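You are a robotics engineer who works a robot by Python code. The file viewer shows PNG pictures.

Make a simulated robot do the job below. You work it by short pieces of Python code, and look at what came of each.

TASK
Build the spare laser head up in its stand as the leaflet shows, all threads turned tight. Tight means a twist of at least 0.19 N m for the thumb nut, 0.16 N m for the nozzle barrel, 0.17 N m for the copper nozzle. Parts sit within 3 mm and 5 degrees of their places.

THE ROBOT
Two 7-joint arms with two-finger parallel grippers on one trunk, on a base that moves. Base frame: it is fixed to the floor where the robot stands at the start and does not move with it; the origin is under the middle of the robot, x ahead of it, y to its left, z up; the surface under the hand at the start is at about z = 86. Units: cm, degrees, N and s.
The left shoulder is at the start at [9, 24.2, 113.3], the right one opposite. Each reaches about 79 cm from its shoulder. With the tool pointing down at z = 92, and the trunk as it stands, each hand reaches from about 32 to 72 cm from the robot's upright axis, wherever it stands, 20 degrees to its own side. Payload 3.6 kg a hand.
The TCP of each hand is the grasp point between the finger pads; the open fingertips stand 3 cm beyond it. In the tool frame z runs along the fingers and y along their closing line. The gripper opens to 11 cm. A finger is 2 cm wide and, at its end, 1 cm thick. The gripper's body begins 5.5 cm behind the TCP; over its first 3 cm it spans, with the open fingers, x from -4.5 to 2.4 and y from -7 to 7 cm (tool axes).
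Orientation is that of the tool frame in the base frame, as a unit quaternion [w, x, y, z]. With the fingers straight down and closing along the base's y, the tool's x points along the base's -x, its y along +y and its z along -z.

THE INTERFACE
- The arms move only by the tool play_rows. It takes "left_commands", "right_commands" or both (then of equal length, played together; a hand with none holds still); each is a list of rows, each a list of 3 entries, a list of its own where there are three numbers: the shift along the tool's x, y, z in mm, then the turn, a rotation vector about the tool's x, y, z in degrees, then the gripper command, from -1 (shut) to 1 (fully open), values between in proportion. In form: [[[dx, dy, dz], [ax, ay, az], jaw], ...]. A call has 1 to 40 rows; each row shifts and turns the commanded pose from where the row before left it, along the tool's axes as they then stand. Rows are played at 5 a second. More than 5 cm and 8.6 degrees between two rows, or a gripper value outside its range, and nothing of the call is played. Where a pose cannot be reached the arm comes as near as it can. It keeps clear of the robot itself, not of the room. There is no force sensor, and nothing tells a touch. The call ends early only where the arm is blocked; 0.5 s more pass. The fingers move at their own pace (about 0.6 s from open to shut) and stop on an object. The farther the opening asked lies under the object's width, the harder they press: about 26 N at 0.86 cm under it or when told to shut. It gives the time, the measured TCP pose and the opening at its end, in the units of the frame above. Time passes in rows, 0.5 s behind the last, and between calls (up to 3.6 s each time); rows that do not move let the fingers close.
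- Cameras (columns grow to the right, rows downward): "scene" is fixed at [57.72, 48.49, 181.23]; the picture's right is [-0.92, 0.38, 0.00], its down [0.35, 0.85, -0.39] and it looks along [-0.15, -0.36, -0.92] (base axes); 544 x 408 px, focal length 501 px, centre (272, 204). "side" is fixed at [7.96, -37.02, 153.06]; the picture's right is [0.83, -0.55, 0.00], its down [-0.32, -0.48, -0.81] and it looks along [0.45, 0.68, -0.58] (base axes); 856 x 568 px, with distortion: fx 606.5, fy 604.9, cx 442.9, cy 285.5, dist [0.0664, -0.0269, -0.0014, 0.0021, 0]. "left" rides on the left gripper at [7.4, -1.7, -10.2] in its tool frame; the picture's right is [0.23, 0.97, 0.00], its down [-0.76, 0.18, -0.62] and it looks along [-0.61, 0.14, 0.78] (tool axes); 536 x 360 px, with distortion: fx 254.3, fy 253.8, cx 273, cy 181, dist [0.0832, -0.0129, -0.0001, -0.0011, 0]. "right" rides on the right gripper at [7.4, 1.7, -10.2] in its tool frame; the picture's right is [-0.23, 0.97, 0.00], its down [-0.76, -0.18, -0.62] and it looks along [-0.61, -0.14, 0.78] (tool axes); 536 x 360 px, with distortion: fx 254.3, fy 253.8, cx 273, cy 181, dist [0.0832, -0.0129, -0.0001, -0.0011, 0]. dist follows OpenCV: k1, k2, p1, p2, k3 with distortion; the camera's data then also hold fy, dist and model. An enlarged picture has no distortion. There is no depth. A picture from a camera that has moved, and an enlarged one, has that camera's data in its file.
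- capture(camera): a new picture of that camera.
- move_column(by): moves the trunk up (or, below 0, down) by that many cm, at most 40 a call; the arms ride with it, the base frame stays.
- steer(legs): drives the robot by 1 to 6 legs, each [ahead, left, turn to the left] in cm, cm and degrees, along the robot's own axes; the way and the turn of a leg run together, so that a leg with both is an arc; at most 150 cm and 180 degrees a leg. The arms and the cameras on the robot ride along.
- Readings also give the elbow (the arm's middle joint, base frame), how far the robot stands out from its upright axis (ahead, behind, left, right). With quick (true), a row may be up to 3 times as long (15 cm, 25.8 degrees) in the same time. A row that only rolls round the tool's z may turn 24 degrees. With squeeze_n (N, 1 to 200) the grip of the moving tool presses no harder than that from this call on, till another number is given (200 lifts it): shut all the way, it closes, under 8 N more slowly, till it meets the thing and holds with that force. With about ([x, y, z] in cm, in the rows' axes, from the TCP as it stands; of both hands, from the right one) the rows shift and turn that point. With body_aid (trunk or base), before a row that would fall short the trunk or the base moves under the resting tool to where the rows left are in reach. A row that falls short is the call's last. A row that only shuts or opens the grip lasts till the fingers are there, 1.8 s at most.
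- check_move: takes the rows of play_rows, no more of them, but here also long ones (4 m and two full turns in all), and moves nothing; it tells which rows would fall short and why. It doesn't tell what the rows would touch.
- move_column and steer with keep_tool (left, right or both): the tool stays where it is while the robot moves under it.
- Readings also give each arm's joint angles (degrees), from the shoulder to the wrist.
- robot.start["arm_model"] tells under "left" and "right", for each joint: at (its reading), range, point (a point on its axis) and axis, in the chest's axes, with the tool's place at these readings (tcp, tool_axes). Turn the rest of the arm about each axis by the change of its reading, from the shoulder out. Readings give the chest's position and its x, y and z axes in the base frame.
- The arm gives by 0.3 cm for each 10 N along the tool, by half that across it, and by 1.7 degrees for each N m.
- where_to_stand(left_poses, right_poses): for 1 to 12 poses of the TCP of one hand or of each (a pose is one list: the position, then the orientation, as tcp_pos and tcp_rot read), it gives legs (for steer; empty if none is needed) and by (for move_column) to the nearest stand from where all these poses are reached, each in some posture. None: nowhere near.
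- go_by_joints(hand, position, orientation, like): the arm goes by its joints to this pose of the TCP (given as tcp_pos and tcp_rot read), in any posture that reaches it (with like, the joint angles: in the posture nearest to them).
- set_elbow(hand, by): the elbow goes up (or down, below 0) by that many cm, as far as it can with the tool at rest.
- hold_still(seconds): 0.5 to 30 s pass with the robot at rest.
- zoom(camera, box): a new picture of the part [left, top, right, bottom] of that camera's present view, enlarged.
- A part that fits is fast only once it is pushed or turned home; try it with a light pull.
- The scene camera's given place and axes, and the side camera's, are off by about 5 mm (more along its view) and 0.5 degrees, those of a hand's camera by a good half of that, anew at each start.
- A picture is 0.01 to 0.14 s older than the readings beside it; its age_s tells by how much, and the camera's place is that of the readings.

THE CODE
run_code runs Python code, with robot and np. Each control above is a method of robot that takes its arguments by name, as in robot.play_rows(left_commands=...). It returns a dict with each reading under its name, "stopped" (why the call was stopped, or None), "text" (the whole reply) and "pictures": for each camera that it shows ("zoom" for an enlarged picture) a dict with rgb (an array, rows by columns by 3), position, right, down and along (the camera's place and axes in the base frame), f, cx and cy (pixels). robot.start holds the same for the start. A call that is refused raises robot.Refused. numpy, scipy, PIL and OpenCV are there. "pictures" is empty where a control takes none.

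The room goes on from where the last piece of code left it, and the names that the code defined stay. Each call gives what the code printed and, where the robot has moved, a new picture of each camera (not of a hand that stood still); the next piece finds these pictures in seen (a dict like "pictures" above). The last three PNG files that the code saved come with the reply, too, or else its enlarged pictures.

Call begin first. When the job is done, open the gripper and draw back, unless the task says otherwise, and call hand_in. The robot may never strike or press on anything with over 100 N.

Request:
begin()

```text
The code runs in /workdir/runs/start0.
time_s: 0.0
left_tcp_pos: [30.4, 17.18, 122.87]
left_tcp_rot: [-0.001, 0.0, 1.0, -0.001]
left_opening: 11.0
left_joint angles: [141.5, 43.1, -74.3, 117.4, -96.6, 142.3, -147.7]
left_elbow: [27.35, 43.57, 129.6]
right_tcp_pos: [40.91, -3.39, 117.35]
right_tcp_rot: [0.0, -0.001, 1.0, 0.0]
right_opening: 10.99
right_joint angles: [140.0, 17.9, -93.5, 95.9, -91.3, 116.3, -140.4]
right_elbow: [32.94, -31.07, 132.33]
trunk travel left (down, up): [-25.0, 51.3]
robot x, y, heading: [0.14, -0.01, 0.2]
stands out: [46.9, 27.0, 50.3, 36.8]
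chest position: [7.04, 0.02, 113.63]
chest axes: [[0.9805, 0.0, -0.1965], [0.0, 1.0, -0.0001], [0.1965, 0.0001, 0.9805]]
at 0 s; pictures: scene, right, left, side
```

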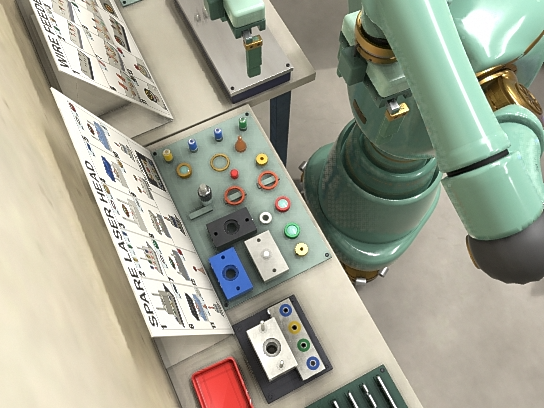

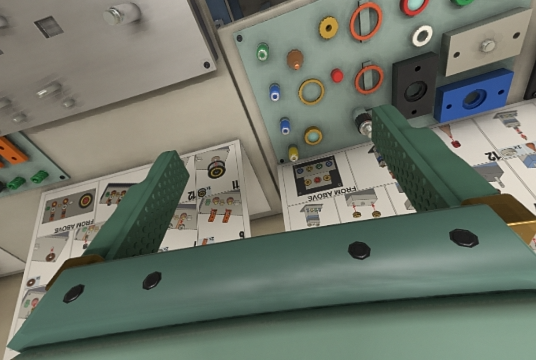

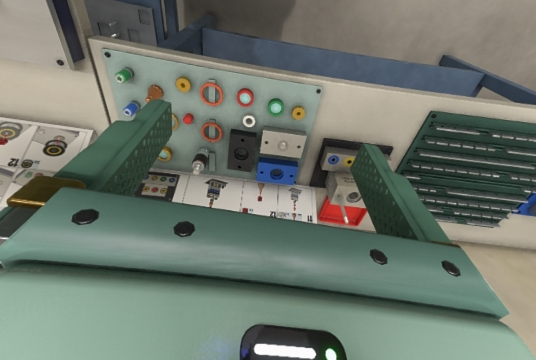

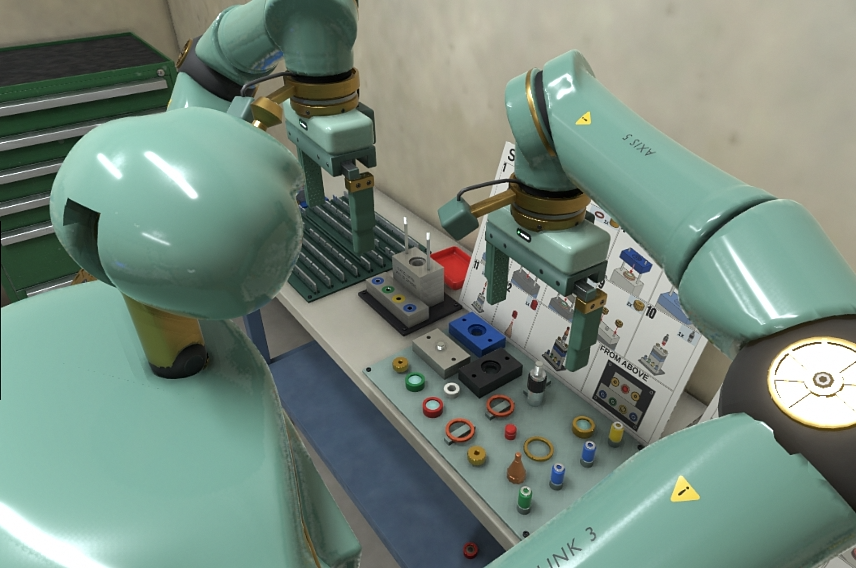

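```python
import numpy as np, cv2
from PIL import Image
def save(p,name):
    Image.fromarray(p['rgb'] if isinstance(p,dict) else p).save(name)
r=robot.zoom(camera='scene',box=[40,80,250,345])
print(r['text'])
p=r['pictures']['zoom']; print({k:v for k,v in p.items() if k!='rgb'},p['rgb'].shape)
save(p,'a.png')
print(robot.start.keys())
print(robot.start['arm_model'])
```

```text
1.54 times; it has an f, cx and cy of its own
{'position': array([ 57.72,  48.49, 181.23]), 'right': array([-0.9236,  0.3833,  0.    ]), 'down': array([ 0.3536,  0.852 , -0.3861]), 'along': array([-0.148 , -0.3566, -0.9224]), 'f': 771.8, 'cx': 418.8, 'cy': 190.9, 'age_s': 0.141} (408, 544, 3)
dict_keys(['stopped', 'text', 'time_s', 'left_tcp_pos', 'left_tcp_rot', 'left_opening', 'left_joint angles', 'left_elbow', 'right_tcp_pos', 'right_tcp_rot', 'right_opening', 'right_joint angles', 'right_elbow', 'trunk travel left (down, up)', 'robot x, y, heading', 'stands out', 'chest position', 'chest axes', 'pictures', 'arm_model'])
{'left': {'at': [141.47, 43.09, -74.29, 117.36, -96.64, 142.29, -147.66], 'range': [[-66.0, 170.0], [-23.0, 147.0], [-147.0, 147.0], [2.0, 144.0], [-164.0, 164.0], [-164.0, 164.0], [-172.0, 172.0]], 'point': [[1.94, 17.36, 0.02], [1.93, 24.16, 0.02], [6.19, 30.56, 5.37], [16.69, 43.43, 19.84], [17.82, 35.61, 25.41], [17.17, 17.23, 32.15], [18.24, 17.22, 26.76]], 'axis': [[0.0, -1.0, -0.0001], [-0.7826, -0.0001, 0.6225], [-0.4545, -0.6832, -0.5716], [0.8686, -0.1977, -0.4544], [0.0336, 0.9383, -0.3441], [0.355, 0.7331, 0.5801], [-0.1958, 0.0011, 0.9806]], 'slides': [False, False, False, False, False, False, False], 'tcp': [20.89, 17.21, 13.52], 'tool_axes': [[-0.9806, -0.002, -0.1958], [-0.0017, 1.0, -0.0014], [0.1958, -0.0011, -0.9806]]}, 'right': {'at': [140.01, 17.93, -93.52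, 95.92, -91.33, 116.3, -140.4], 'range': [[-66.0, 170.0], [-23.0, 147.0], [-147.0, 147.0], [2.0, 144.0], [-164.0, 164.0], [-164.0, 164.0], [-172.0, 172.0]], 'point': [[1.94, -17.38, 0.02], [1.94, -24.18, 0.02], [7.66, -27.06, 6.84], [21.71, -31.02, 23.34], [25.22, -22.63, 26.62], [28.74, -3.5, 28.97], [29.82, -3.5, 23.57]], 'axis': [[0.0, -1.0, -0.0001], [0.7665, 0.0001, -0.6423], [0.6111, -0.3079, 0.7292], [-0.7529, 0.0583, 0.6555], [0.1799, 0.9763, 0.1199], [-0.4428, 0.6674, -0.5987], [0.1964, 0.0002, -0.9805]], 'slides': [False, False, False, False, False, False, False], 'tcp': [32.47, -3.5, 10.34], 'tool_axes': [[-0.9805, 0.0001, -0.1964], [0.0001, 1.0, 0.0002], [0.1964, 0.0002, -0.9805]]}}
at 0 s; pictures: a.png
```

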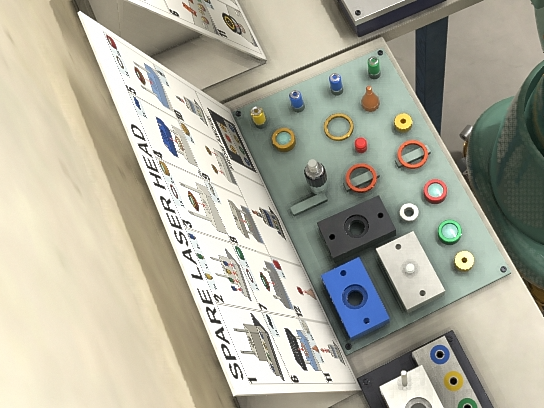

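```python
def zoom(cam,box):
    return robot.zoom(camera=cam,box=[float(b) for b in box])['pictures']['zoom']
def ray(p,u,v):
    if 'dist' in p and p['dist'] is not None and np.any(np.array(p['dist'])!=0):
        K=np.array([[p['f'],0,p['cx']],[0,p.get('fy',p['f']),p['cy']],[0,0,1]])
        x,y=cv2.undistortPoints(np.array([[[u,v]]],float),K,np.array(p['dist'],float))[0,0]
    else:
        x=(u-p['cx'])/p['f']; y=(v-p['cy'])/p.get('fy',p['f'])
    d=np.array(p['right'])*x+np.array(p['down'])*y+np.array(p['along'])
    return d/np.linalg.norm(d)
def onz(p,u,v,z):
    d=ray(p,u,v); o=np.array(p['position']); return o+d*(z-o[2])/d[2]
def proj(p,P):
    P=np.asarray(P,float); sh=P.shape; P=P.reshape(-1,3)-np.array(p['position'])
    X=np.stack([P@p['right'],P@p['down'],P@p['along']],1)
    x=X[:,0]/X[:,2]; y=X[:,1]/X[:,2]
    if 'dist' in p and p['dist'] is not None:
        k1,k2,p1,p2,k3=p['dist']; r2=x*x+y*y
        s=1+k1*r2+k2*r2*r2+k3*r2**3
        x,y=x*s+2*p1*x*y+p2*(r2+2*x*x), y*s+p1*(r2+2*y*y)+2*p2*x*y
    return np.stack([x*p['f']+p['cx'],y*p.get('fy',p['f'])+p['cy']],1).reshape(sh[:-1]+(2,))
def tri(obs):
    A=np.zeros((3,3));b=np.zeros(3)
    for p,u,v in obs:
        d=ray(p,u,v);M=np.eye(3)-np.outer(d,d);A+=M;b+=M@np.array(p['position'])
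    X=np.linalg.solve(A,b)
    return X,[float(np.linalg.norm(np.cross(ray(p,u,v),X-np.array(p['position'])))) for p,u,v in obs]
S=robot.start['pictures']
for k in S: print(k,{a:b for a,b in S[k].items() if a!='rgb'})
print('tl',tri([(S['scene'],160,337),(S['side'],506,142)]))
print('br',tri([(S['scene'],150,152),(S['side'],648,443)]))
print('tray',tri([(S['scene'],327,255),(S['side'],369,370)]))
save(zoom('side',[440,130,740,460]),'a.png')
save(zoom('side',[350,200,490,340]),'b.png')
save(zoom('side',[360,310,640,540]),'c.png')
```

```text
scene {'position': array([ 57.72,  48.49, 181.23]), 'right': array([-0.9236,  0.3833,  0.    ]), 'down': array([ 0.3536,  0.852 , -0.3861]), 'along': array([-0.148 , -0.3566, -0.9224]), 'f': 501.3, 'cx': 272.0, 'cy': 204.0, 'age_s': 0.141}
right {'position': array([ 33.76,  -1.76, 127.55]), 'right': array([ 2.277e-01,  9.737e-01, -6.000e-04]), 'down': array([ 0.7626, -0.178 ,  0.6219]), 'along': array([ 0.6055, -0.1421, -0.7831]), 'f': 254.3, 'cx': 273.0, 'cy': 181.0, 'fy': 253.8, 'dist': array([ 0.0832, -0.0129, -0.0001, -0.0011,  0.    ]), 'model': 'radial', 'age_s': 0.132}
left {'position': array([ 22.96,  15.51, 133.03]), 'right': array([-0.2299,  0.9732, -0.002 ]), 'down': array([0.7606, 0.181 , 0.6235]), 'along': array([ 0.6072,  0.1419, -0.7819]), 'f': 254.3, 'cx': 273.0, 'cy': 181.0, 'fy': 253.8, 'dist': array([ 0.0832, -0.0129, -0.0001, -0.0011,  0.    ]), 'model': 'radial', 'age_s': 0.116}
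side {'position': array([  7.96, -37.02, 153.06]), 'right': array([ 0.8347, -0.5507,  0.    ]), 'down': array([-0.3191, -0.4838, -0.8149]), 'along': array([ 0.4487,  0.6802, -0.5796]), 'f': 606.5, 'cx': 442.9, 'cy': 285.5, 'fy': 604.9, 'dist': array([ 0.0664, -0.0269, -0.0014,  0.0021,  0.    ]), 'model': 'radial', 'age_s': 0.12}
tl (array([ 67.40872287,  34.66287683, 115.3963616 ]), [0.10229130767416848, 0.10229130767414055])
br (array([61.2529192 , -7.15398423, 88.94748114]), [0.8529410890846618, 0.8529410890846437])
tray (array([36.68459855, 26.57056101, 87.9791841 ]), [0.3874428497346357, 0.3874428497346357])
at 0 s; pictures: a.png, b.png, c.png
```

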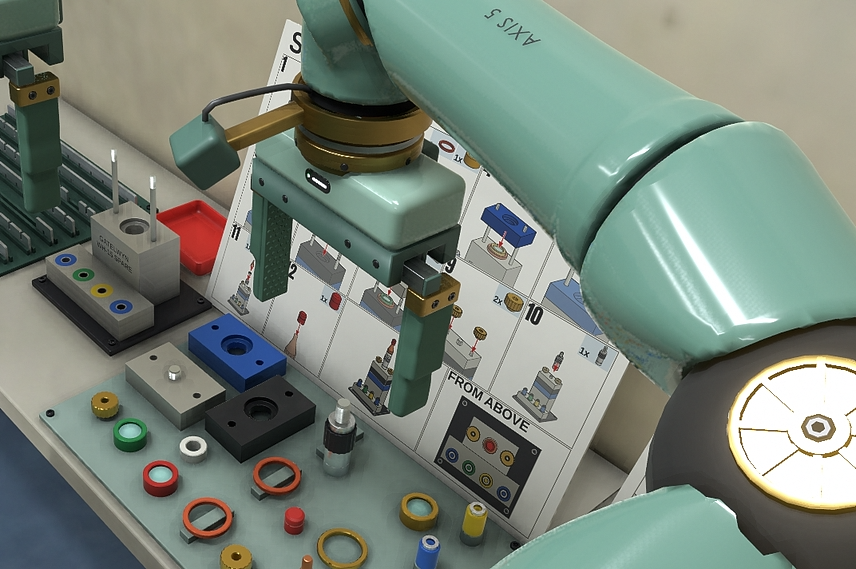

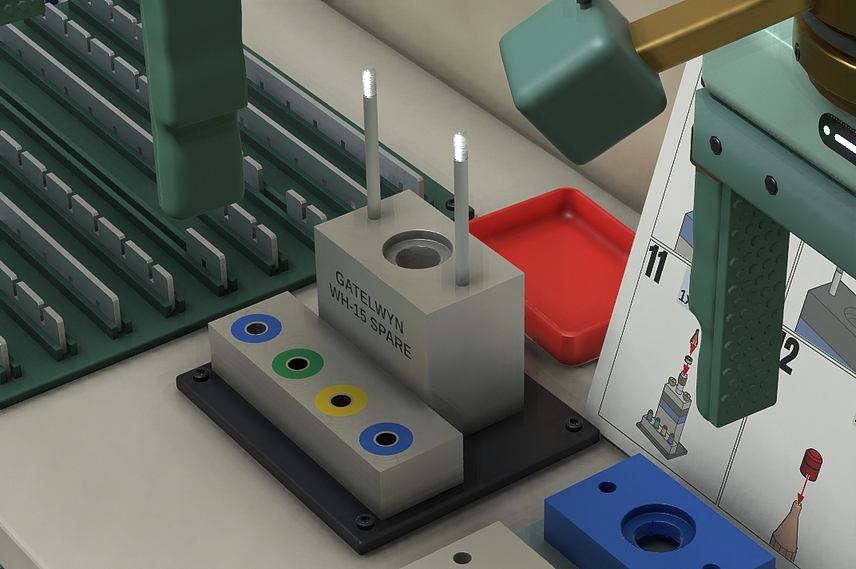

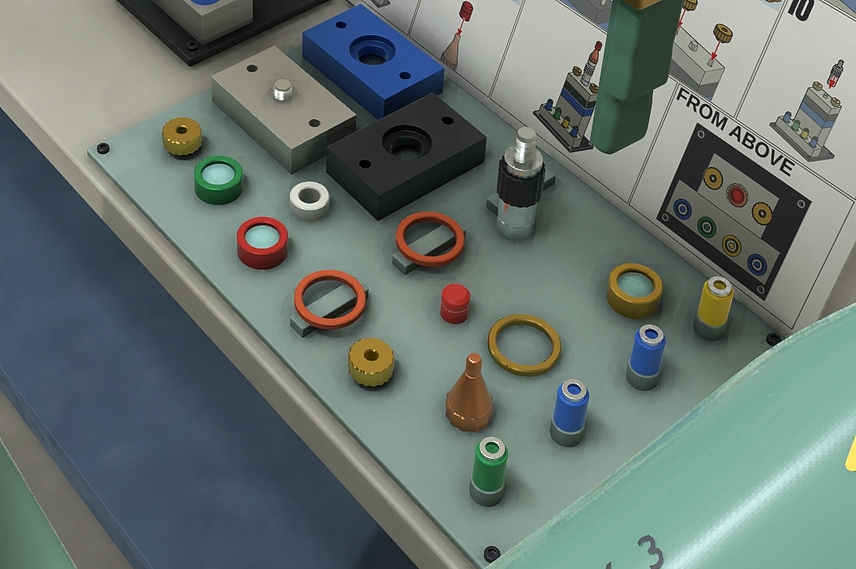

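```python
quad=np.float32([[160,337],[51,88],[150,152],[233,334]])
W,H=1600,1200
Hm=cv2.getPerspectiveTransform(np.float32([[0,0],[W,0],[W,H],[0,H]]),quad)
uu,vv=np.meshgrid(np.arange(W),np.arange(H))
q=cv2.perspectiveTransform(np.stack([uu,vv],-1).reshape(1,-1,2).astype(np.float32),Hm).reshape(H,W,2)
out=np.zeros((H,W,3),np.uint8)
sc=S['scene']
for x0 in range(40,240,80):
    for y0 in range(80,345,60):
        m=(q[...,0]>=x0)&(q[...,0]<x0+80)&(q[...,1]>=y0)&(q[...,1]<y0+60)
        if m.sum()==0: continue
        z=zoom('scene',[x0-4,y0-3,x0+84,y0+63])
        mx=((q[...,0]-sc['cx'])/sc['f']*z['f']+z['cx']).astype(np.float32)
        my=((q[...,1]-sc['cy'])/sc['f']*z['f']+z['cy']).astype(np.float32)
        im=cv2.remap(z['rgb'],mx,my,cv2.INTER_CUBIC)
        out[m]=im[m]
save(out,'a.png')
```

```text
at 0 s; pictures: a.png
```

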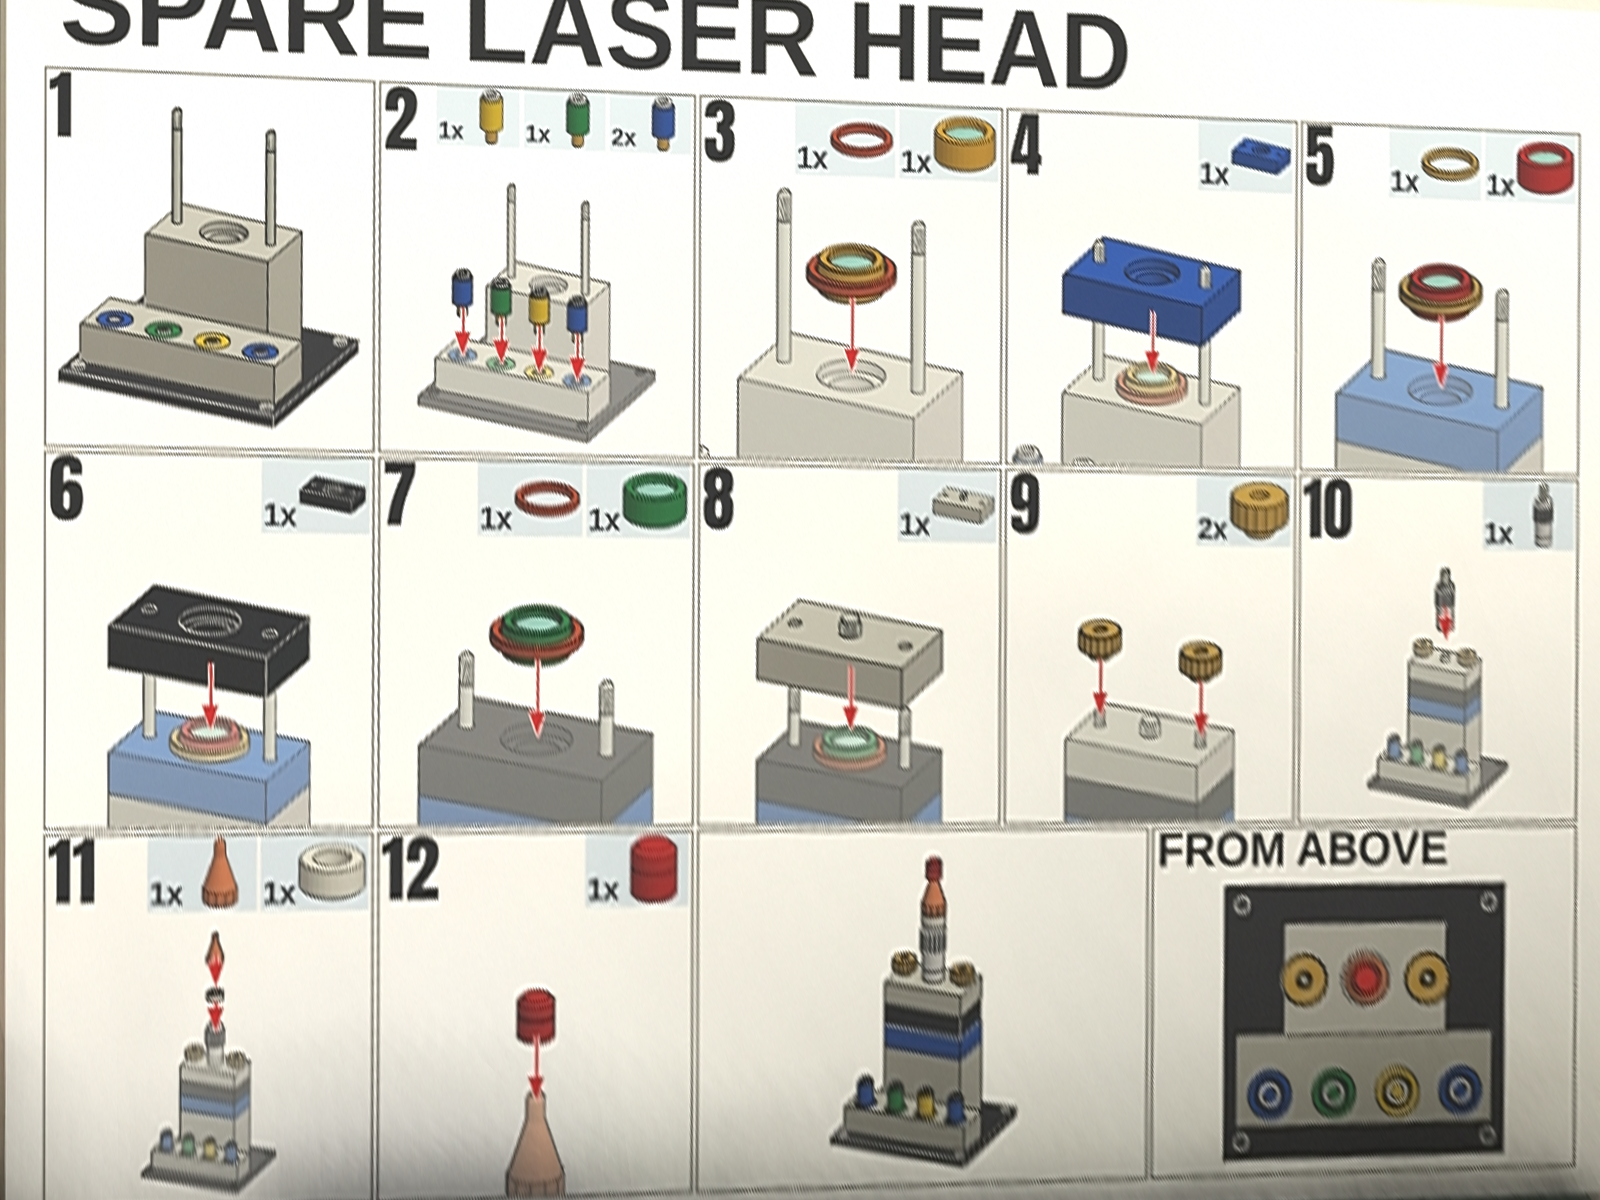

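```python
from scipy.spatial.transform import Rotation as Rot
def q2R(q): return Rot.from_quat([q[1],q[2],q[3],q[0]]).as_matrix()
def R2q(R):
    q=Rot.from_matrix(R).as_quat(); return [float(q[3]),float(q[0]),float(q[1]),float(q[2])]
R0=np.diag([-1.,1,-1])
def Rz(a): return Rot.from_euler('z',a,degrees=True).as_matrix()
def Ry(a): return Rot.from_euler('y',a,degrees=True).as_matrix()
def Rx(a): return Rot.from_euler('x',a,degrees=True).as_matrix()
def Rd(yaw=0): return Rz(yaw)@R0
last=robot.start
print({k:v for k,v in last.items() if k not in('pictures','arm_model','text')})
save(zoom('scene',[235,290,345,405]),'a.png')
save(zoom('scene',[150,105,290,215]),'b.png')
save(zoom('scene',[195,190,335,310]),'c.png')
```

```text
{'stopped': None, 'time_s': 0.0, 'left_tcp_pos': [30.4, 17.18, 122.87], 'left_tcp_rot': [-0.001, 0.0, 1.0, -0.001], 'left_opening': 11.0, 'left_joint angles': [141.5, 43.1, -74.3, 117.4, -96.6, 142.3, -147.7], 'left_elbow': [27.35, 43.57, 129.6], 'right_tcp_pos': [40.91, -3.39, 117.35], 'right_tcp_rot': [0.0, -0.001, 1.0, 0.0], 'right_opening': 10.99, 'right_joint angles': [140.0, 17.9, -93.5, 95.9, -91.3, 116.3, -140.4], 'right_elbow': [32.94, -31.07, 132.33], 'trunk travel left (down, up)': [-25.0, 51.3], 'robot x, y, heading': [0.14, -0.01, 0.2], 'stands out': [46.9, 27.0, 50.3, 36.8], 'chest position': [7.04, 0.02, 113.63], 'chest axes': [[0.9805, 0.0, -0.1965], [0.0, 1.0, -0.0001], [0.1965, 0.0001, 0.9805]]}
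at 0 s; pictures: a.png, b.png, c.png
```

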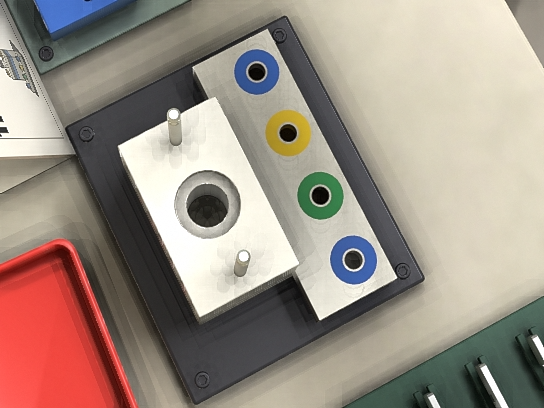

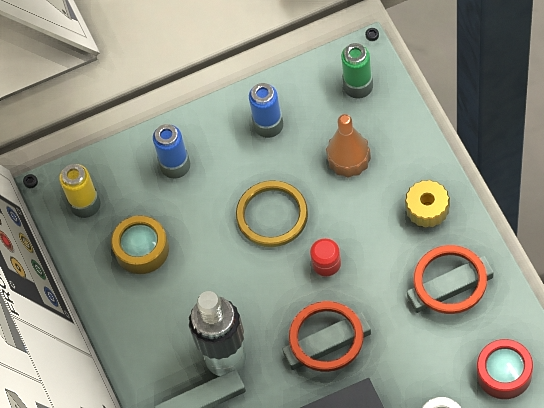

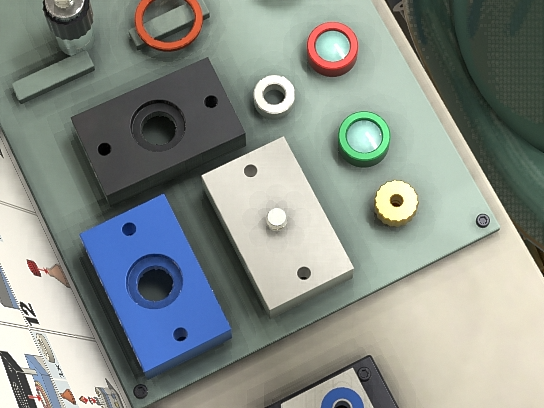

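```python
sA=zoom('scene',[235,290,345,405]); sB=zoom('scene',[150,105,290,215]); sC=zoom('scene',[195,190,335,310])
dA=zoom('side',[350,200,490,340]); dC=zoom('side',[360,310,640,540])
np.set_printoptions(precision=2,suppress=True,linewidth=150)
pts={'portB1':[(sA,353,259),(dA,256,328)],'portG':[(sA,320,195),(dA,297,364)],'portY':[(sA,288,133),(dA,341,400)],'portB2':[(sA,256,72),(dA,386,438)],
'pocket':[(sA,207.5,204),(dA,418,248)],'postLtop':[(sA,243,256),(dA,369,71)],'postRtop':[(sA,173,114),(dA,460,134)],
'postRbase':[(sA,176,141),(dA,462,283)],'postLbase':[(sA,240,271),(dA,374,216)],
'body_c1':[(sA,298,263),(dA,315,226)],'body_c2':[(sA,216,96),(dA,427,314)],'body_c3':[(sA,118,147),(dA,524,273)],
'screw':[(sA,280,35),(dA,364,521)],
'fitG':[(sB,356,52),(dC,491,445)],'fitB1':[(sB,263,93),(dC,573,387)],'fitB2':[(sB,167,134),(dC,650,332)],'fitY':[(sB,74,174),(dC,718,285)],
'nozzle':[(sB,345,119),(dC,474,356)],'nut1':[(sB,427,199),(dC,371,354)],'ringGold':[(sB,271,211),(dC,524,341)],'lensGold':[(sB,139,239),(dC,635,282)],
'cap':[(sB,325,250),(dC,456,292)],'ringO1':[(sB,450,277),(dC,330,297)],'ringO2':[(sB,326,334),(dC,430,236)],'barrel':[(sB,208,301),(dC,526,131)],
'lensRed':[(sC,332,44),(dC,262,235)],'lensGreen':[(sC,364,135),(dC,218,173)],'nut2':[(sC,397,200),(dC,182,129)],'ceramic':[(sC,274,93),(dC,310,194)],
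'black':[(sC,159,125),(dC,407,140)],'blk_h1':[(sC,210,101),(dC,364,163)],'blk_h2':[(sC,104,149),(dC,448,120)],
'blue':[(sC,154,280),(dC,373,49)],'blu_h1':[(sC,129,229),(dC,404,75)],'blu_h2':[(sC,180,334),(dC,343,25)],
'greytop':[(sC,276,217),(dC,283,85)],'gr_h1':[(sC,250,171),(dC,314,122)],'gr_h2':[(sC,304,273),(dC,252,68)],
'trayscrew1':[(sC,483,220),(dC,103,148)],'trayscrew2':[(sB,372,34),(dC,492,553)],'trayscrew3':[(sB,30,181),(dC,773,339)]}
P0={}
for k,o in pts.items():
    X,e=tri(o);P0[k]=X;print(k,X,round(e[0],2))
```

```text
portB1 [47.73 43.88 90.47] 0.38
portG [47.96 40.51 90.45] 0.42
portY [48.22 37.15 90.49] 0.42
portB2 [48.48 33.76 90.53] 0.46
pocket [53.5  39.29 95.16] 0.41
postLtop [ 53.27  42.61 102.34] 0.38
postRtop [ 53.72  36.01 102.39] 0.44
postRbase [53.73 36.06 95.09] 0.44
postLbase [53.26 42.62 95.1 ] 0.4
body_c1 [50.66 43.32 95.12] 0.38
body_c2 [51.2  34.82 95.17] 0.41
body_c3 [56.37 35.27 95.08] 0.46
screw [46.33 32.07 88.19] 0.46
fitG [41.13 -5.55 92.03] 0.72
fitB1 [46.81 -5.1  91.86] 0.76
fitB2 [52.55 -4.65 91.79] 0.8
fitY [58.01 -4.27 91.64] 0.85
nozzle [43.37 -1.4  92.7 ] 0.69
nut1 [40.58  3.38 89.81] 0.65
ringGold [48.64  0.28 88.67] 0.76
lensGold [56.02 -0.41 89.45] 0.79
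cap [46.92  4.21 89.86] 0.67
ringO1 [41.17  8.05 89.36] 0.6
ringO2 [48.61  8.66 89.29] 0.66
barrel [54.06  7.47 95.59] 0.69
lensRed [40.46 13.89 89.44] 0.57
lensGreen [40.99 19.71 89.29] 0.51
nut2 [40.93 24.02 89.55] 0.44
ceramic [44.73 15.34 89.15] 0.56
black [51.64 15.05 90.19] 0.58
blk_h1 [48.37 14.83 90.18] 0.65
blk_h2 [54.98 15.19 90.05] 0.62
blue [55.11 23.33 90.02] 0.56
blu_h1 [55.31 20.12 90.01] 0.63
blu_h2 [54.92 26.6  89.9 ] 0.48
greytop [47.66 22.76 90.84] 0.52
gr_h1 [47.88 19.53 90.1 ] 0.57
gr_h2 [47.4  26.06 90.02] 0.49
trayscrew1 [36.66 26.57 88.14] 0.41
trayscrew2 [39.19 -8.41 88.61] 0.74
trayscrew3 [60.45 -6.78 88.22] 0.9
at 0 s; pictures: 021_zoom.png, 022_zoom.png, 023_zoom.png
```

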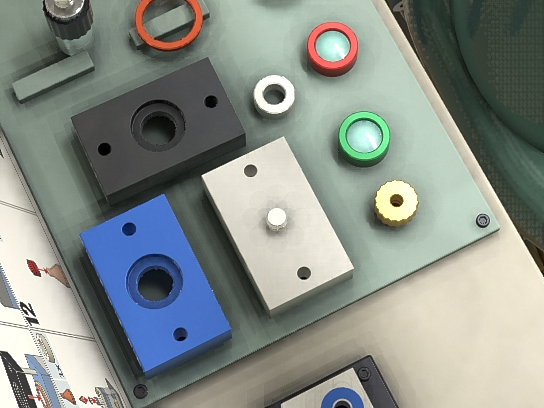

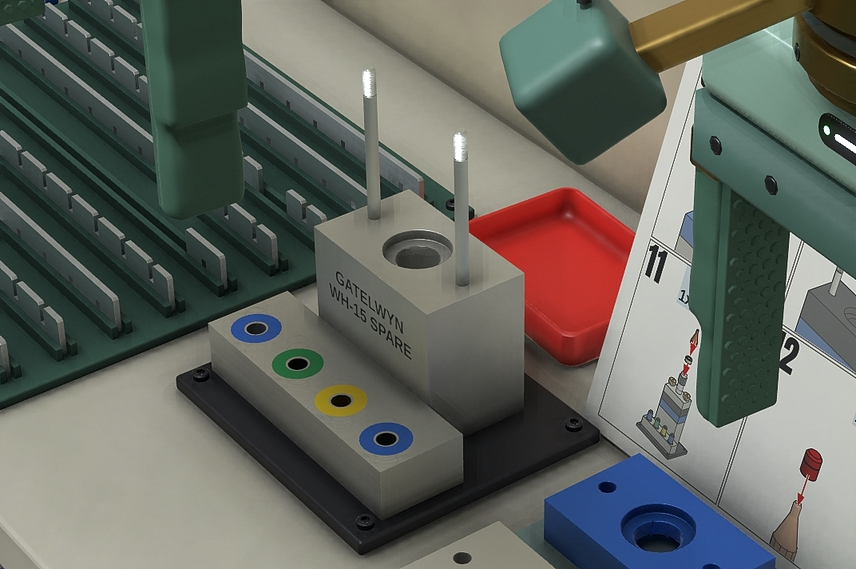

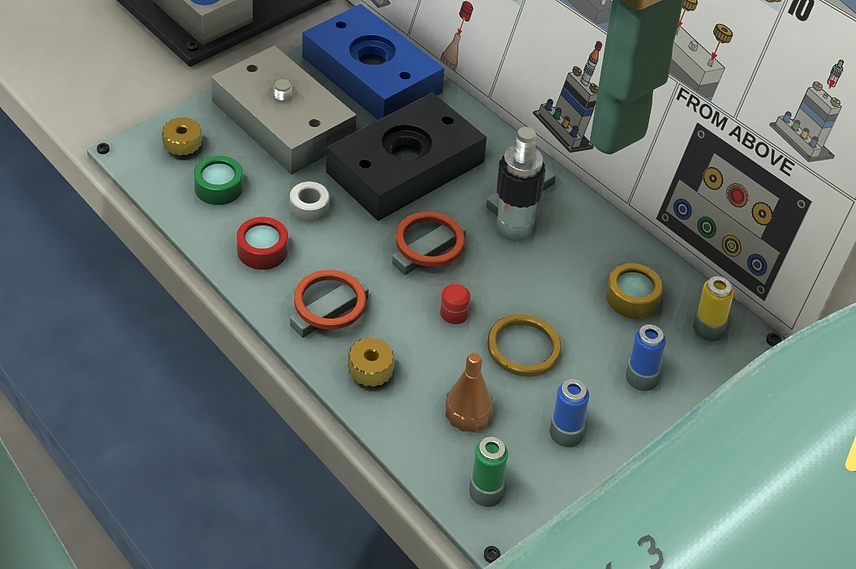

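```python
ST={'left':dict(jaw=1.0),'right':dict(jaw=1.0)}
def upd(r):
    global last
    last=r
    return r
def meas(h): return np.array(last[h+'_tcp_pos'],float), q2R(last[h+'_tcp_rot'])
for h in ST: ST[h]['p'],ST[h]['R']=meas(h)
def mkrows(p0,Ra,way,jaw0):
    # way: list of (p,R,jaw,v,w)
    rows=[];p=p0.copy();R=Ra.copy()
    for (p1,R1,j,v,w) in way:
        p1=np.array(p1,float)
        rv=Rot.from_matrix(R.T@R1).as_rotvec(degrees=True)
        n=int(max(1,np.ceil(np.linalg.norm(p1-p)/v-1e-6),np.ceil(np.linalg.norm(rv)/w-1e-6)))
        dp=(p1-p)/n; dR=Rot.from_rotvec(rv/n,degrees=True).as_matrix()
        for i in range(n):
            rows.append([[float(x) for x in 10*R.T@dp],[float(x) for x in rv/n],float(j)])
            R=R@dR
        p=p1;R=R1
    return rows,p,R
def rep(h):
    p,R=meas(h);s=ST[h]
    e=Rot.from_matrix(R@s['R'].T).as_rotvec(degrees=True)
    print(h,'p',p,'err(mm)',10*(p-s['p']),'rot',e,'open',last[h+'_opening'],'J',last[h+'_joint angles'],'stop',last['stopped'])
def move(h,p=None,R=None,jaw=None,v=3.,w=7.,d=None,quiet=False,**kw):
    s=ST[h]
    if p is None: p=s['p'].copy()
    if d is not None: p=np.array(p,float)+np.array(d,float)
    if R is None: R=s['R']
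    if jaw is None: jaw=s['jaw']
    rows,p,R=mkrows(s['p'],s['R'],[(p,R,jaw,v,w)],s['jaw'])
    for i in range(0,len(rows),40):
        r=upd(robot.play_rows(**{h+'_commands':rows[i:i+40]},**kw))
        if r['stopped']: break
    s['p'],s['R'],s['jaw']=p,R,jaw
    if not quiet or r['stopped']: rep(h)
    if r['stopped']:
        print(r['text']); s['p'],s['R']=meas(h)
    return r
r=move('left',[46,36,112],Rd(0))
print(r['text'])
print(repr(r['left_tcp_pos']),repr(r['left_tcp_rot']),r['pictures'].keys())
```

```text
left p [ 40.58  29.91 115.49] err(mm) [-54.2 -60.9  34.9] rot [-0.23 -0.46  0.92] open 11.0 J [168.7, 54.7, -133.1, 112.4, -90.7, 114.1, -172.1] stop None
time_s: 2.1
left_tcp_pos: [40.58, 29.91, 115.49]
left_tcp_rot: [0.004, -0.008, 1.0, -0.002]
left_opening: 11.0
left_joint angles: [168.7, 54.7, -133.1, 112.4, -90.7, 114.1, -172.1]
left_elbow: [18.49, 48.42, 131.07]
left hand out of reach, approached as far as the arm can: row 7 (row 7: joint 1, 7 at its end (1 is at the shoulder); short by 3.1 cm and 1.0 degrees)
right_tcp_pos: [40.9, -3.38, 117.36]
right_tcp_rot: [-0.001, -0.001, 1.0, 0.0]
right_opening: 10.99
right_joint angles: [139.8, 17.9, -93.6, 96.0, -91.4, 116.2, -140.3]
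right_elbow: [32.84, -30.86, 132.17]
left joints allow a turn about the tool's z of: [0.0, -340.0]
trunk travel left (down, up): [-25.0, 51.3]
robot x, y, heading: [0.14, -0.01, 0.2]
stands out: [46.9, 27.0, 56.2, 36.8]
chest position: [7.04, -0.1, 113.76]
chest axes: [[0.9808, 0.0001, -0.1949], [-0.0001, 1.0, 0.0], [0.1949, 0.0, 0.9808]]
[40.58, 29.91, 115.49] [0.004, -0.008, 1.0, -0.002] dict_keys([])
at 2 s; pictures: scene, left, side
```

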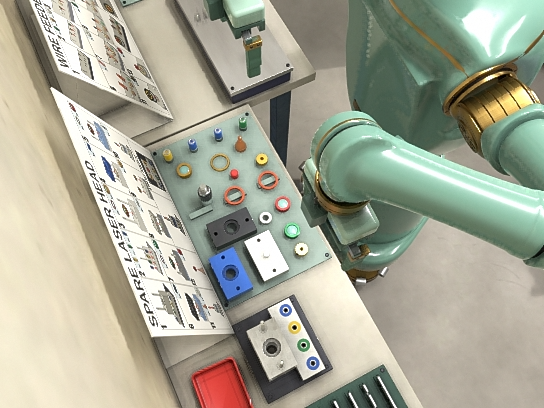

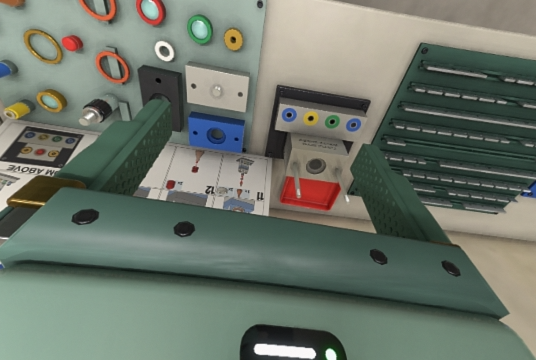

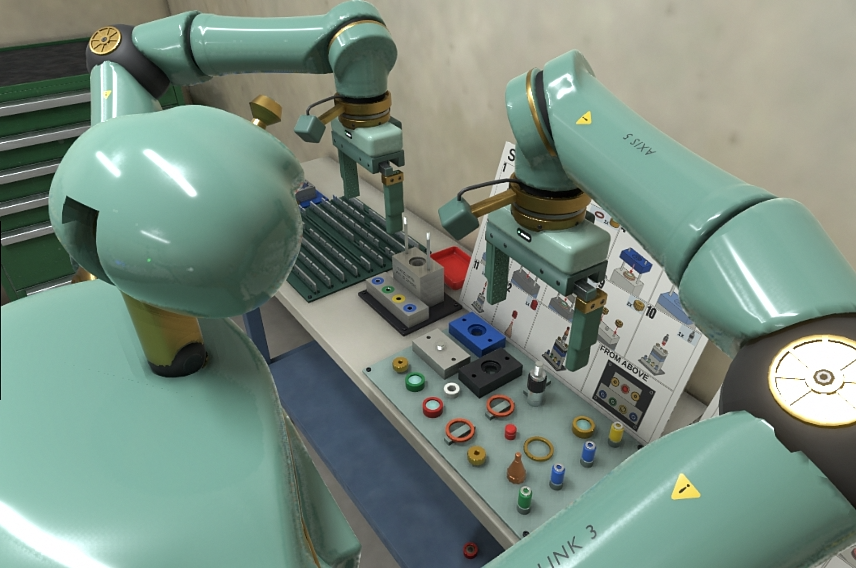

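```python
from scipy.optimize import least_squares
AM=robot.start['arm_model']
def fk(h,q,chest=None,full=False):
    m=AM[h];R=np.eye(3);t=np.zeros(3);pts=[]
    for i in range(7):
        a=np.array(m['axis'][i]);a=a/np.linalg.norm(a);c=np.array(m['point'][i])
        pts.append(R@c+t)
        Ri=Rot.from_rotvec(a*np.radians(q[i]-m['at'][i])).as_matrix()
        t=R@(c-Ri@c)+t;R=R@Ri
    p=R@np.array(m['tcp'])+t;Rt=R@np.array(m['tool_axes']).T
    if chest is None: chest=(np.array(last['chest position']),np.array(last['chest axes']).T)
    cp,cR=chest
    if full: return cp+cR@p,cR@Rt,[cp+cR@x for x in pts]
    return cp+cR@p,cR@Rt
print(fk('left',last['left_joint angles']));print(meas('left'))
def ik(h,p,R,q0,chest=None,wq=0.02):
    rg=np.array(AM[h]['range'])
    def f(q):
        a,b=fk(h,q,chest)
        return np.r_[(a-p)*3,Rot.from_matrix(b@R.T).as_rotvec(degrees=True),wq*(q-q0)]
    s=least_squares(f,np.clip(q0,rg[:,0]+1,rg[:,1]-1),bounds=(rg[:,0],rg[:,1]))
    return s.x,np.linalg.norm(s.fun[:6])
rng=np.random.default_rng(0)
rg=np.array(AM['left']['range'])
for dz in (0,15,25):
  ch=(np.array(last['chest position'])+[0,0,dz],np.array(last['chest axes']).T)
  print('dz',dz)
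  for k in range(14):
    q0=rg.mean(1)+(rng.random(7)-.5)*(rg[:,1]-rg[:,0])*.8
    q,e=ik('left',np.array([53,39,104]),Rd(0),q0,ch,0.005)
    if e<0.2: print(q.round(0),fk('left',q,ch,True)[2][3].round(0))
print(robot.where_to_stand(left_poses=[[53,39,115]+R2q(Rd(0)),[48,44,95]+R2q(Rd(0)),[58,-4,92]+R2q(Rd(0)),[41,-5,92]+R2q(Rd(0))])['text'])
```

```text
(array([ 40.52,  29.8 , 115.49]), array([[-1.  , -0.02,  0.01],
       [-0.02,  1.  , -0.  ],
       [-0.01, -0.  , -1.  ]]))
(array([ 40.58,  29.91, 115.49]), array([[-1.  , -0.02,  0.01],
       [-0.02,  1.  , -0.  ],
       [-0.01, -0.  , -1.  ]]))
dz 0
[ 148.   -5.  145.   87. -130.  -72.  -20.] [ 32.  23. 135.]
[128. -21. 110.  87. -85. -98. -30.] [ 36.  15. 126.]
[-28. 135.  27.  87. -80.  87. 172.] [ 25.  45. 130.]
[  90.   56.  -55.   87. -164.  154.  142.] [ 28.  49. 111.]
[ 107.   60.  -81.   87.  140. -132.   76.] [ 27.  50. 116.]
[-25. 139.  20.  87. 155. -82.  38.] [ 26.  44. 131.]
[  93.   57.  -59.   87. -157.  149.  147.] [ 28.  49. 112.]
[144. -11. 136.  87.  19.  78. 111.] [ 33.  20. 133.]
dz 15
[  51.   40.  -18.   89.  120. -161.   86.] [ 27.  44. 112.]
[  64.   55.  -46.   89.  114. -127.   70.] [ 26.  48. 118.]
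[  82.   60.  -73.   89. -135.  110.  172.] [ 26.  50. 123.]
[ 64. -12.  45.  89.  59. 164.  55.] [ 35.  20. 111.]
[ 64. -12.  45.  89.  59. 164.  55.] [ 35.  20. 111.]
[  54.   45.  -25.   89.  116. -148.   78.] [ 26.  45. 113.]
[103. -23. 103.  89.  60.  93.  86.] [ 39.  14. 129.]
[  60.   52.  -39.   89. -164.  133.  154.] [ 26.  48. 117.]
dz 25
[-66. 133.  37.  83. 124. -57.  40.] [ 31.  46. 141.]
[  49.   46.  -36.   82. -164.  117.  158.] [ 25.  45. 122.]
[  60.   53.  -57.   82.  100. -104.   55.] [ 26.  48. 126.]
[  63.   54.  -61.   82.  101. -101.   55.] [ 26.  48. 127.]
[  46.    0.   29.   82.   44. -149.   30.] [ 29.  26. 114.]
[ 80.  57. -87.  82. 106. -88.  52.] [ 27.  49. 132.]
[  62.  -16.   58.   82.   -6. -124.   -9.] [ 34.  18. 120.]
[  62.   54.  -60.   82.  101. -102.   55.] [ 26.  48. 127.]
[ 105.   53. -126.   82. -101.   68. -172.] [ 30.  47. 138.]
[ 80. -22.  87.  82.  79.  99.  88.] [ 37.  15. 128.]
[ 108.   51. -130.   82.  -98.   65. -171.] [ 30.  47. 139.]
legs: [[0.0, 0.0, -15.0]]
by: 0.0
at 2 s; pictures: scene, side
```

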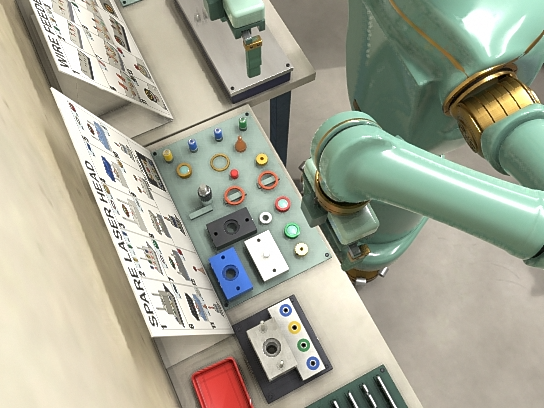

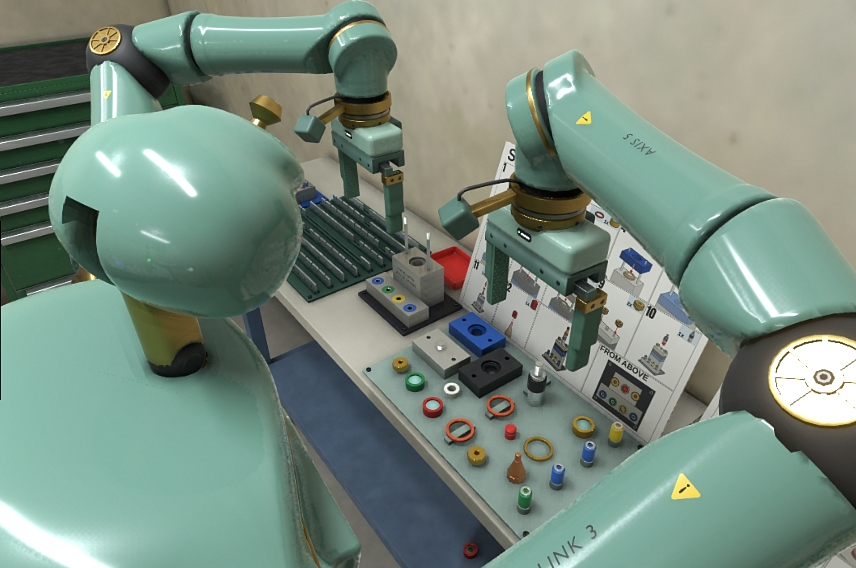

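```python
def sync(h): ST[h]['p'],ST[h]['R']=meas(h)
sync('left')
r=upd(robot.move_column(by=20)); print(r['text'])
for h in ST: sync(h)
for tgt in ([38,25,125],[53,39,104],[53,39,116],[48,44,93],[41,-5,91],[58,-4,91],[41,24,90]):
    q,e=ik('left',np.array(tgt),Rd(0),np.array([70,54,-70,82,101,-102,55.]),None,0.01);print(tgt,q.round(0),round(e,2))
```

```text
time_s: 5.0
left_tcp_pos: [35.23, 29.85, 139.74]
left_tcp_rot: [0.07, -0.007, 0.998, -0.001]
left_opening: 11.0
left_joint angles: [166.5, 54.1, -132.0, 111.1, -91.2, 114.8, -172.8]
left_elbow: [10.97, 48.04, 151.99]
right_tcp_pos: [41.11, -3.56, 137.39]
right_tcp_rot: [-0.001, 0.0, 1.0, 0.002]
right_opening: 10.99
right_joint angles: [131.6, 14.4, -100.1, 84.1, -91.3, 116.0, -150.9]
right_elbow: [28.16, -29.08, 152.42]
trunk travel left (down, up): [-45.0, 31.3]
robot x, y, heading: [0.14, -0.01, 0.2]
stands out: [46.8, 27.0, 56.0, 35.8]
chest position: [1.85, 0.15, 133.4]
chest axes: [[0.9988, 0.0, -0.0487], [0.0, 1.0, -0.0002], [0.0487, 0.0002, 0.9988]]
the left hand was carried 5.3 cm aside
[38, 25, 125] [ 109.   57.  -89.  118.  147. -122.  105.] 0.01
[53, 39, 104] [  70.   49.  -70.   71.  108. -105.   53.] 0.0
[53, 39, 116] [  85.   51.  -74.   74.  124. -122.   64.] 0.01
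[48, 44, 93] [ 56.  53. -70.  69.  99. -86.  39.] 0.0
[41, -5, 91] [ 57.  -1. -85.  69.  85. -99. 101.] 0.01
[58, -4, 91] [ 68. -20. -82.  11.  89. -74.  54.] 11.52
[41, 24, 90] [ 51.  45. -78.  96.  85. -90.  79.] 0.01
at 5 s; pictures: scene, right, left, side
```

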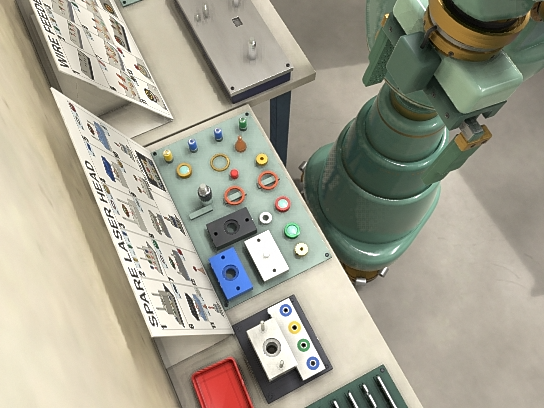

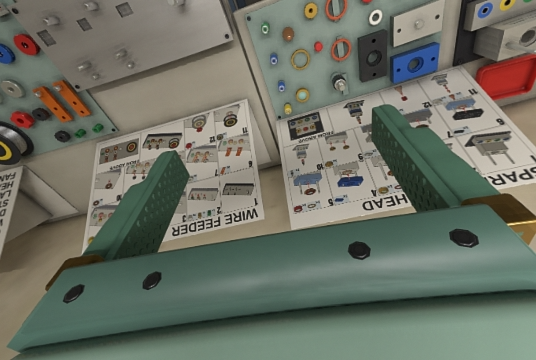

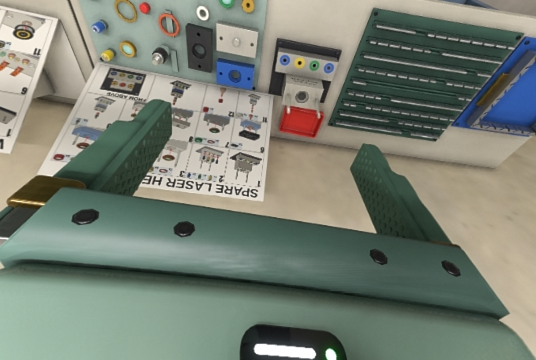

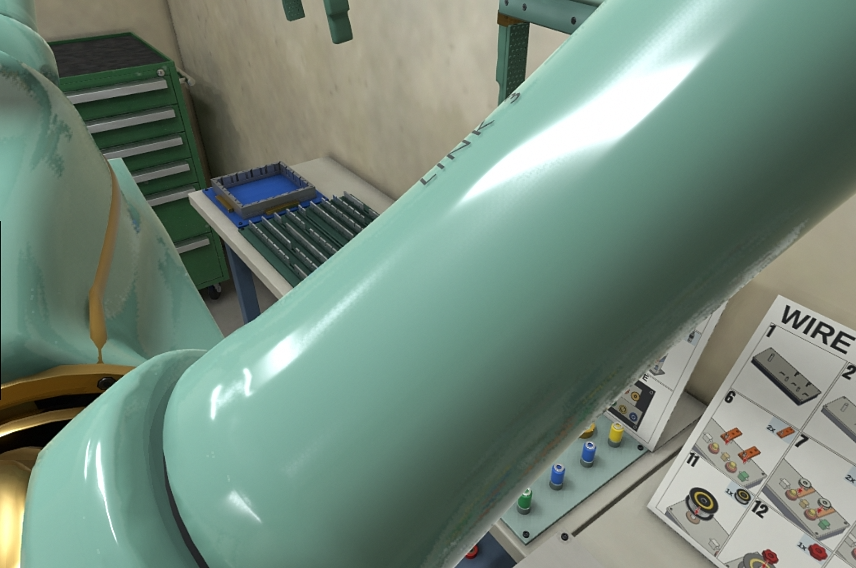

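```python
q,e=ik('right',np.array([24,-40,114]),Rd(-10),np.array([40,40,-60,100,85,-90,80.]),None,0.01);print(q.round(0),e,fk('right',q,None,True)[2][3])
r=upd(robot.go_by_joints(hand='right',position=[24,-40,114],orientation=R2q(Rd(-10)),like=[float(x) for x in q]));print(r['text']);sync('right')
r=upd(robot.go_by_joints(hand='left',position=[38,28,126],orientation=R2q(Rd(0)),like=[109,57,-89,118,147,-122,105]));print(r['text']);sync('left')
```

```text
[ 52. 107. -56. 141. 120. -93.  75.] 0.009559900890341167 [ -0.29 -54.57 138.98]
time_s: 9.6
left_tcp_pos: [35.15, 29.76, 139.88]
left_tcp_rot: [0.07, -0.008, 0.998, -0.001]
left_opening: 11.0
left_joint angles: [166.2, 54.3, -132.4, 111.8, -91.1, 113.8, -172.0]
left_elbow: [11.28, 48.34, 152.61]
right_tcp_pos: [23.99, -40.02, 113.93]
right_tcp_rot: [0.0, 0.085, 0.996, -0.001]
right_opening: 10.99
right_joint angles: [48.2, 106.7, -54.4, 140.8, 118.5, -91.0, 74.5]
right_elbow: [-0.12, -54.59, 140.03]
trunk travel left (down, up): [-45.0, 31.3]
robot x, y, heading: [0.14, -0.01, 0.2]
stands out: [38.8, 27.0, 56.0, 61.9]
chest position: [1.74, 0.02, 133.8]
chest axes: [[0.999, 0.0, -0.0455], [0.0, 1.0, 0.0001], [0.0455, -0.0001, 0.999]]
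time_s: 14.9
left_tcp_pos: [38.03, 27.99, 125.91]
left_tcp_rot: [0.002, 0.002, 1.0, -0.001]
left_opening: 11.0
left_joint angles: [110.2, 61.5, -89.5, 117.3, 148.2, -124.4, 100.4]
left_elbow: [20.43, 49.91, 139.19]
right_tcp_pos: [24.02, -40.04, 113.89]
right_tcp_rot: [-0.001, 0.085, 0.996, -0.001]
right_opening: 10.99
right_joint angles: [47.1, 106.8, -53.6, 140.6, 118.5, -90.6, 74.3]
right_elbow: [0.14, -54.83, 139.72]
trunk travel left (down, up): [-45.0, 31.3]
robot x, y, heading: [0.14, -0.01, 0.2]
stands out: [43.4, 27.0, 56.7, 61.9]
chest position: [1.74, 0.04, 133.77]
chest axes: [[0.999, 0.0, -0.0456], [0.0, 1.0, 0.0], [0.0456, 0.0, 0.999]]
at 15 s; pictures: scene, right, left, side
```

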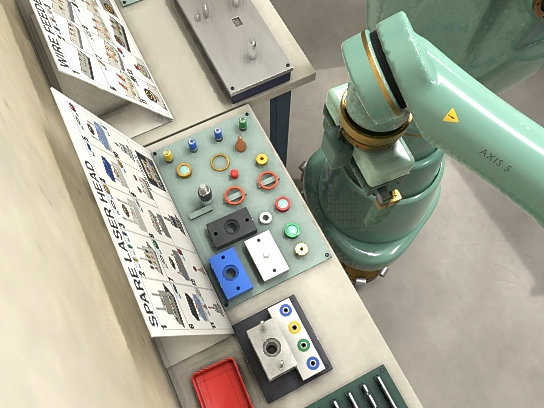

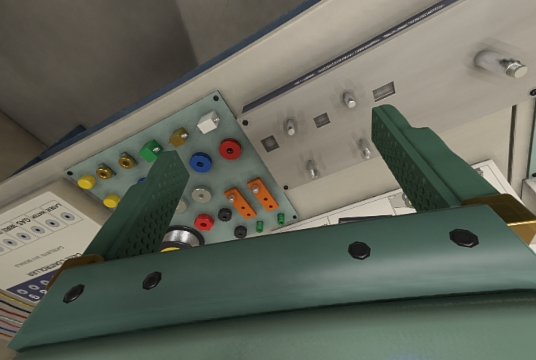

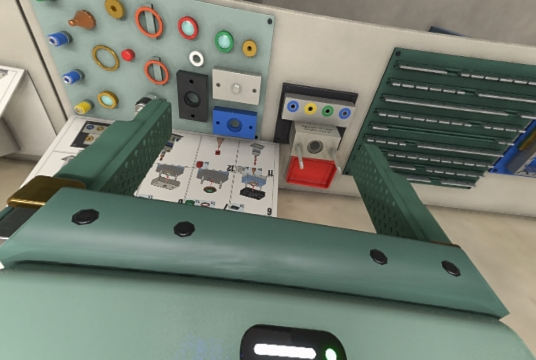

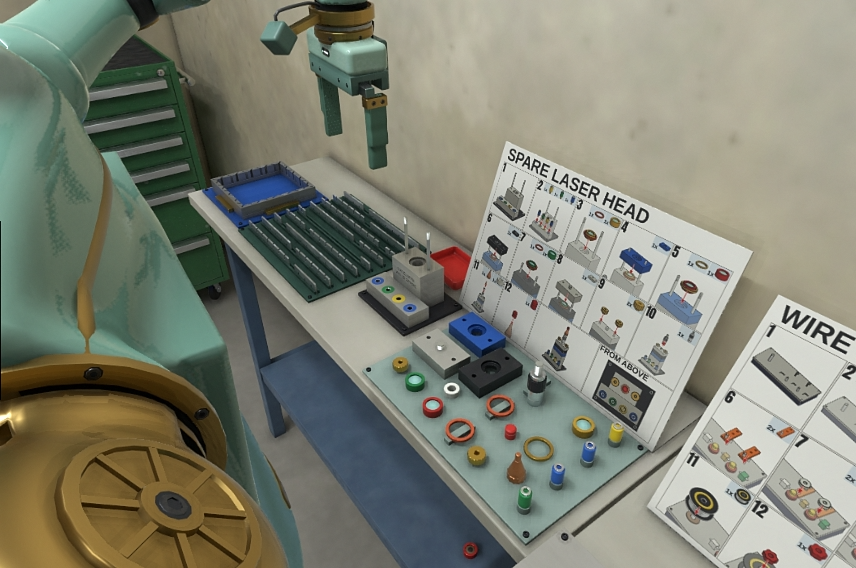

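```python
save(zoom('side',[560,195,720,335]),'a.png')
save(zoom('side',[455,270,660,430]),'b.png')
save(zoom('side',[420,510,520,568]),'c.png')
```

```text
at 15 s; pictures: a.png, b.png, c.png
```

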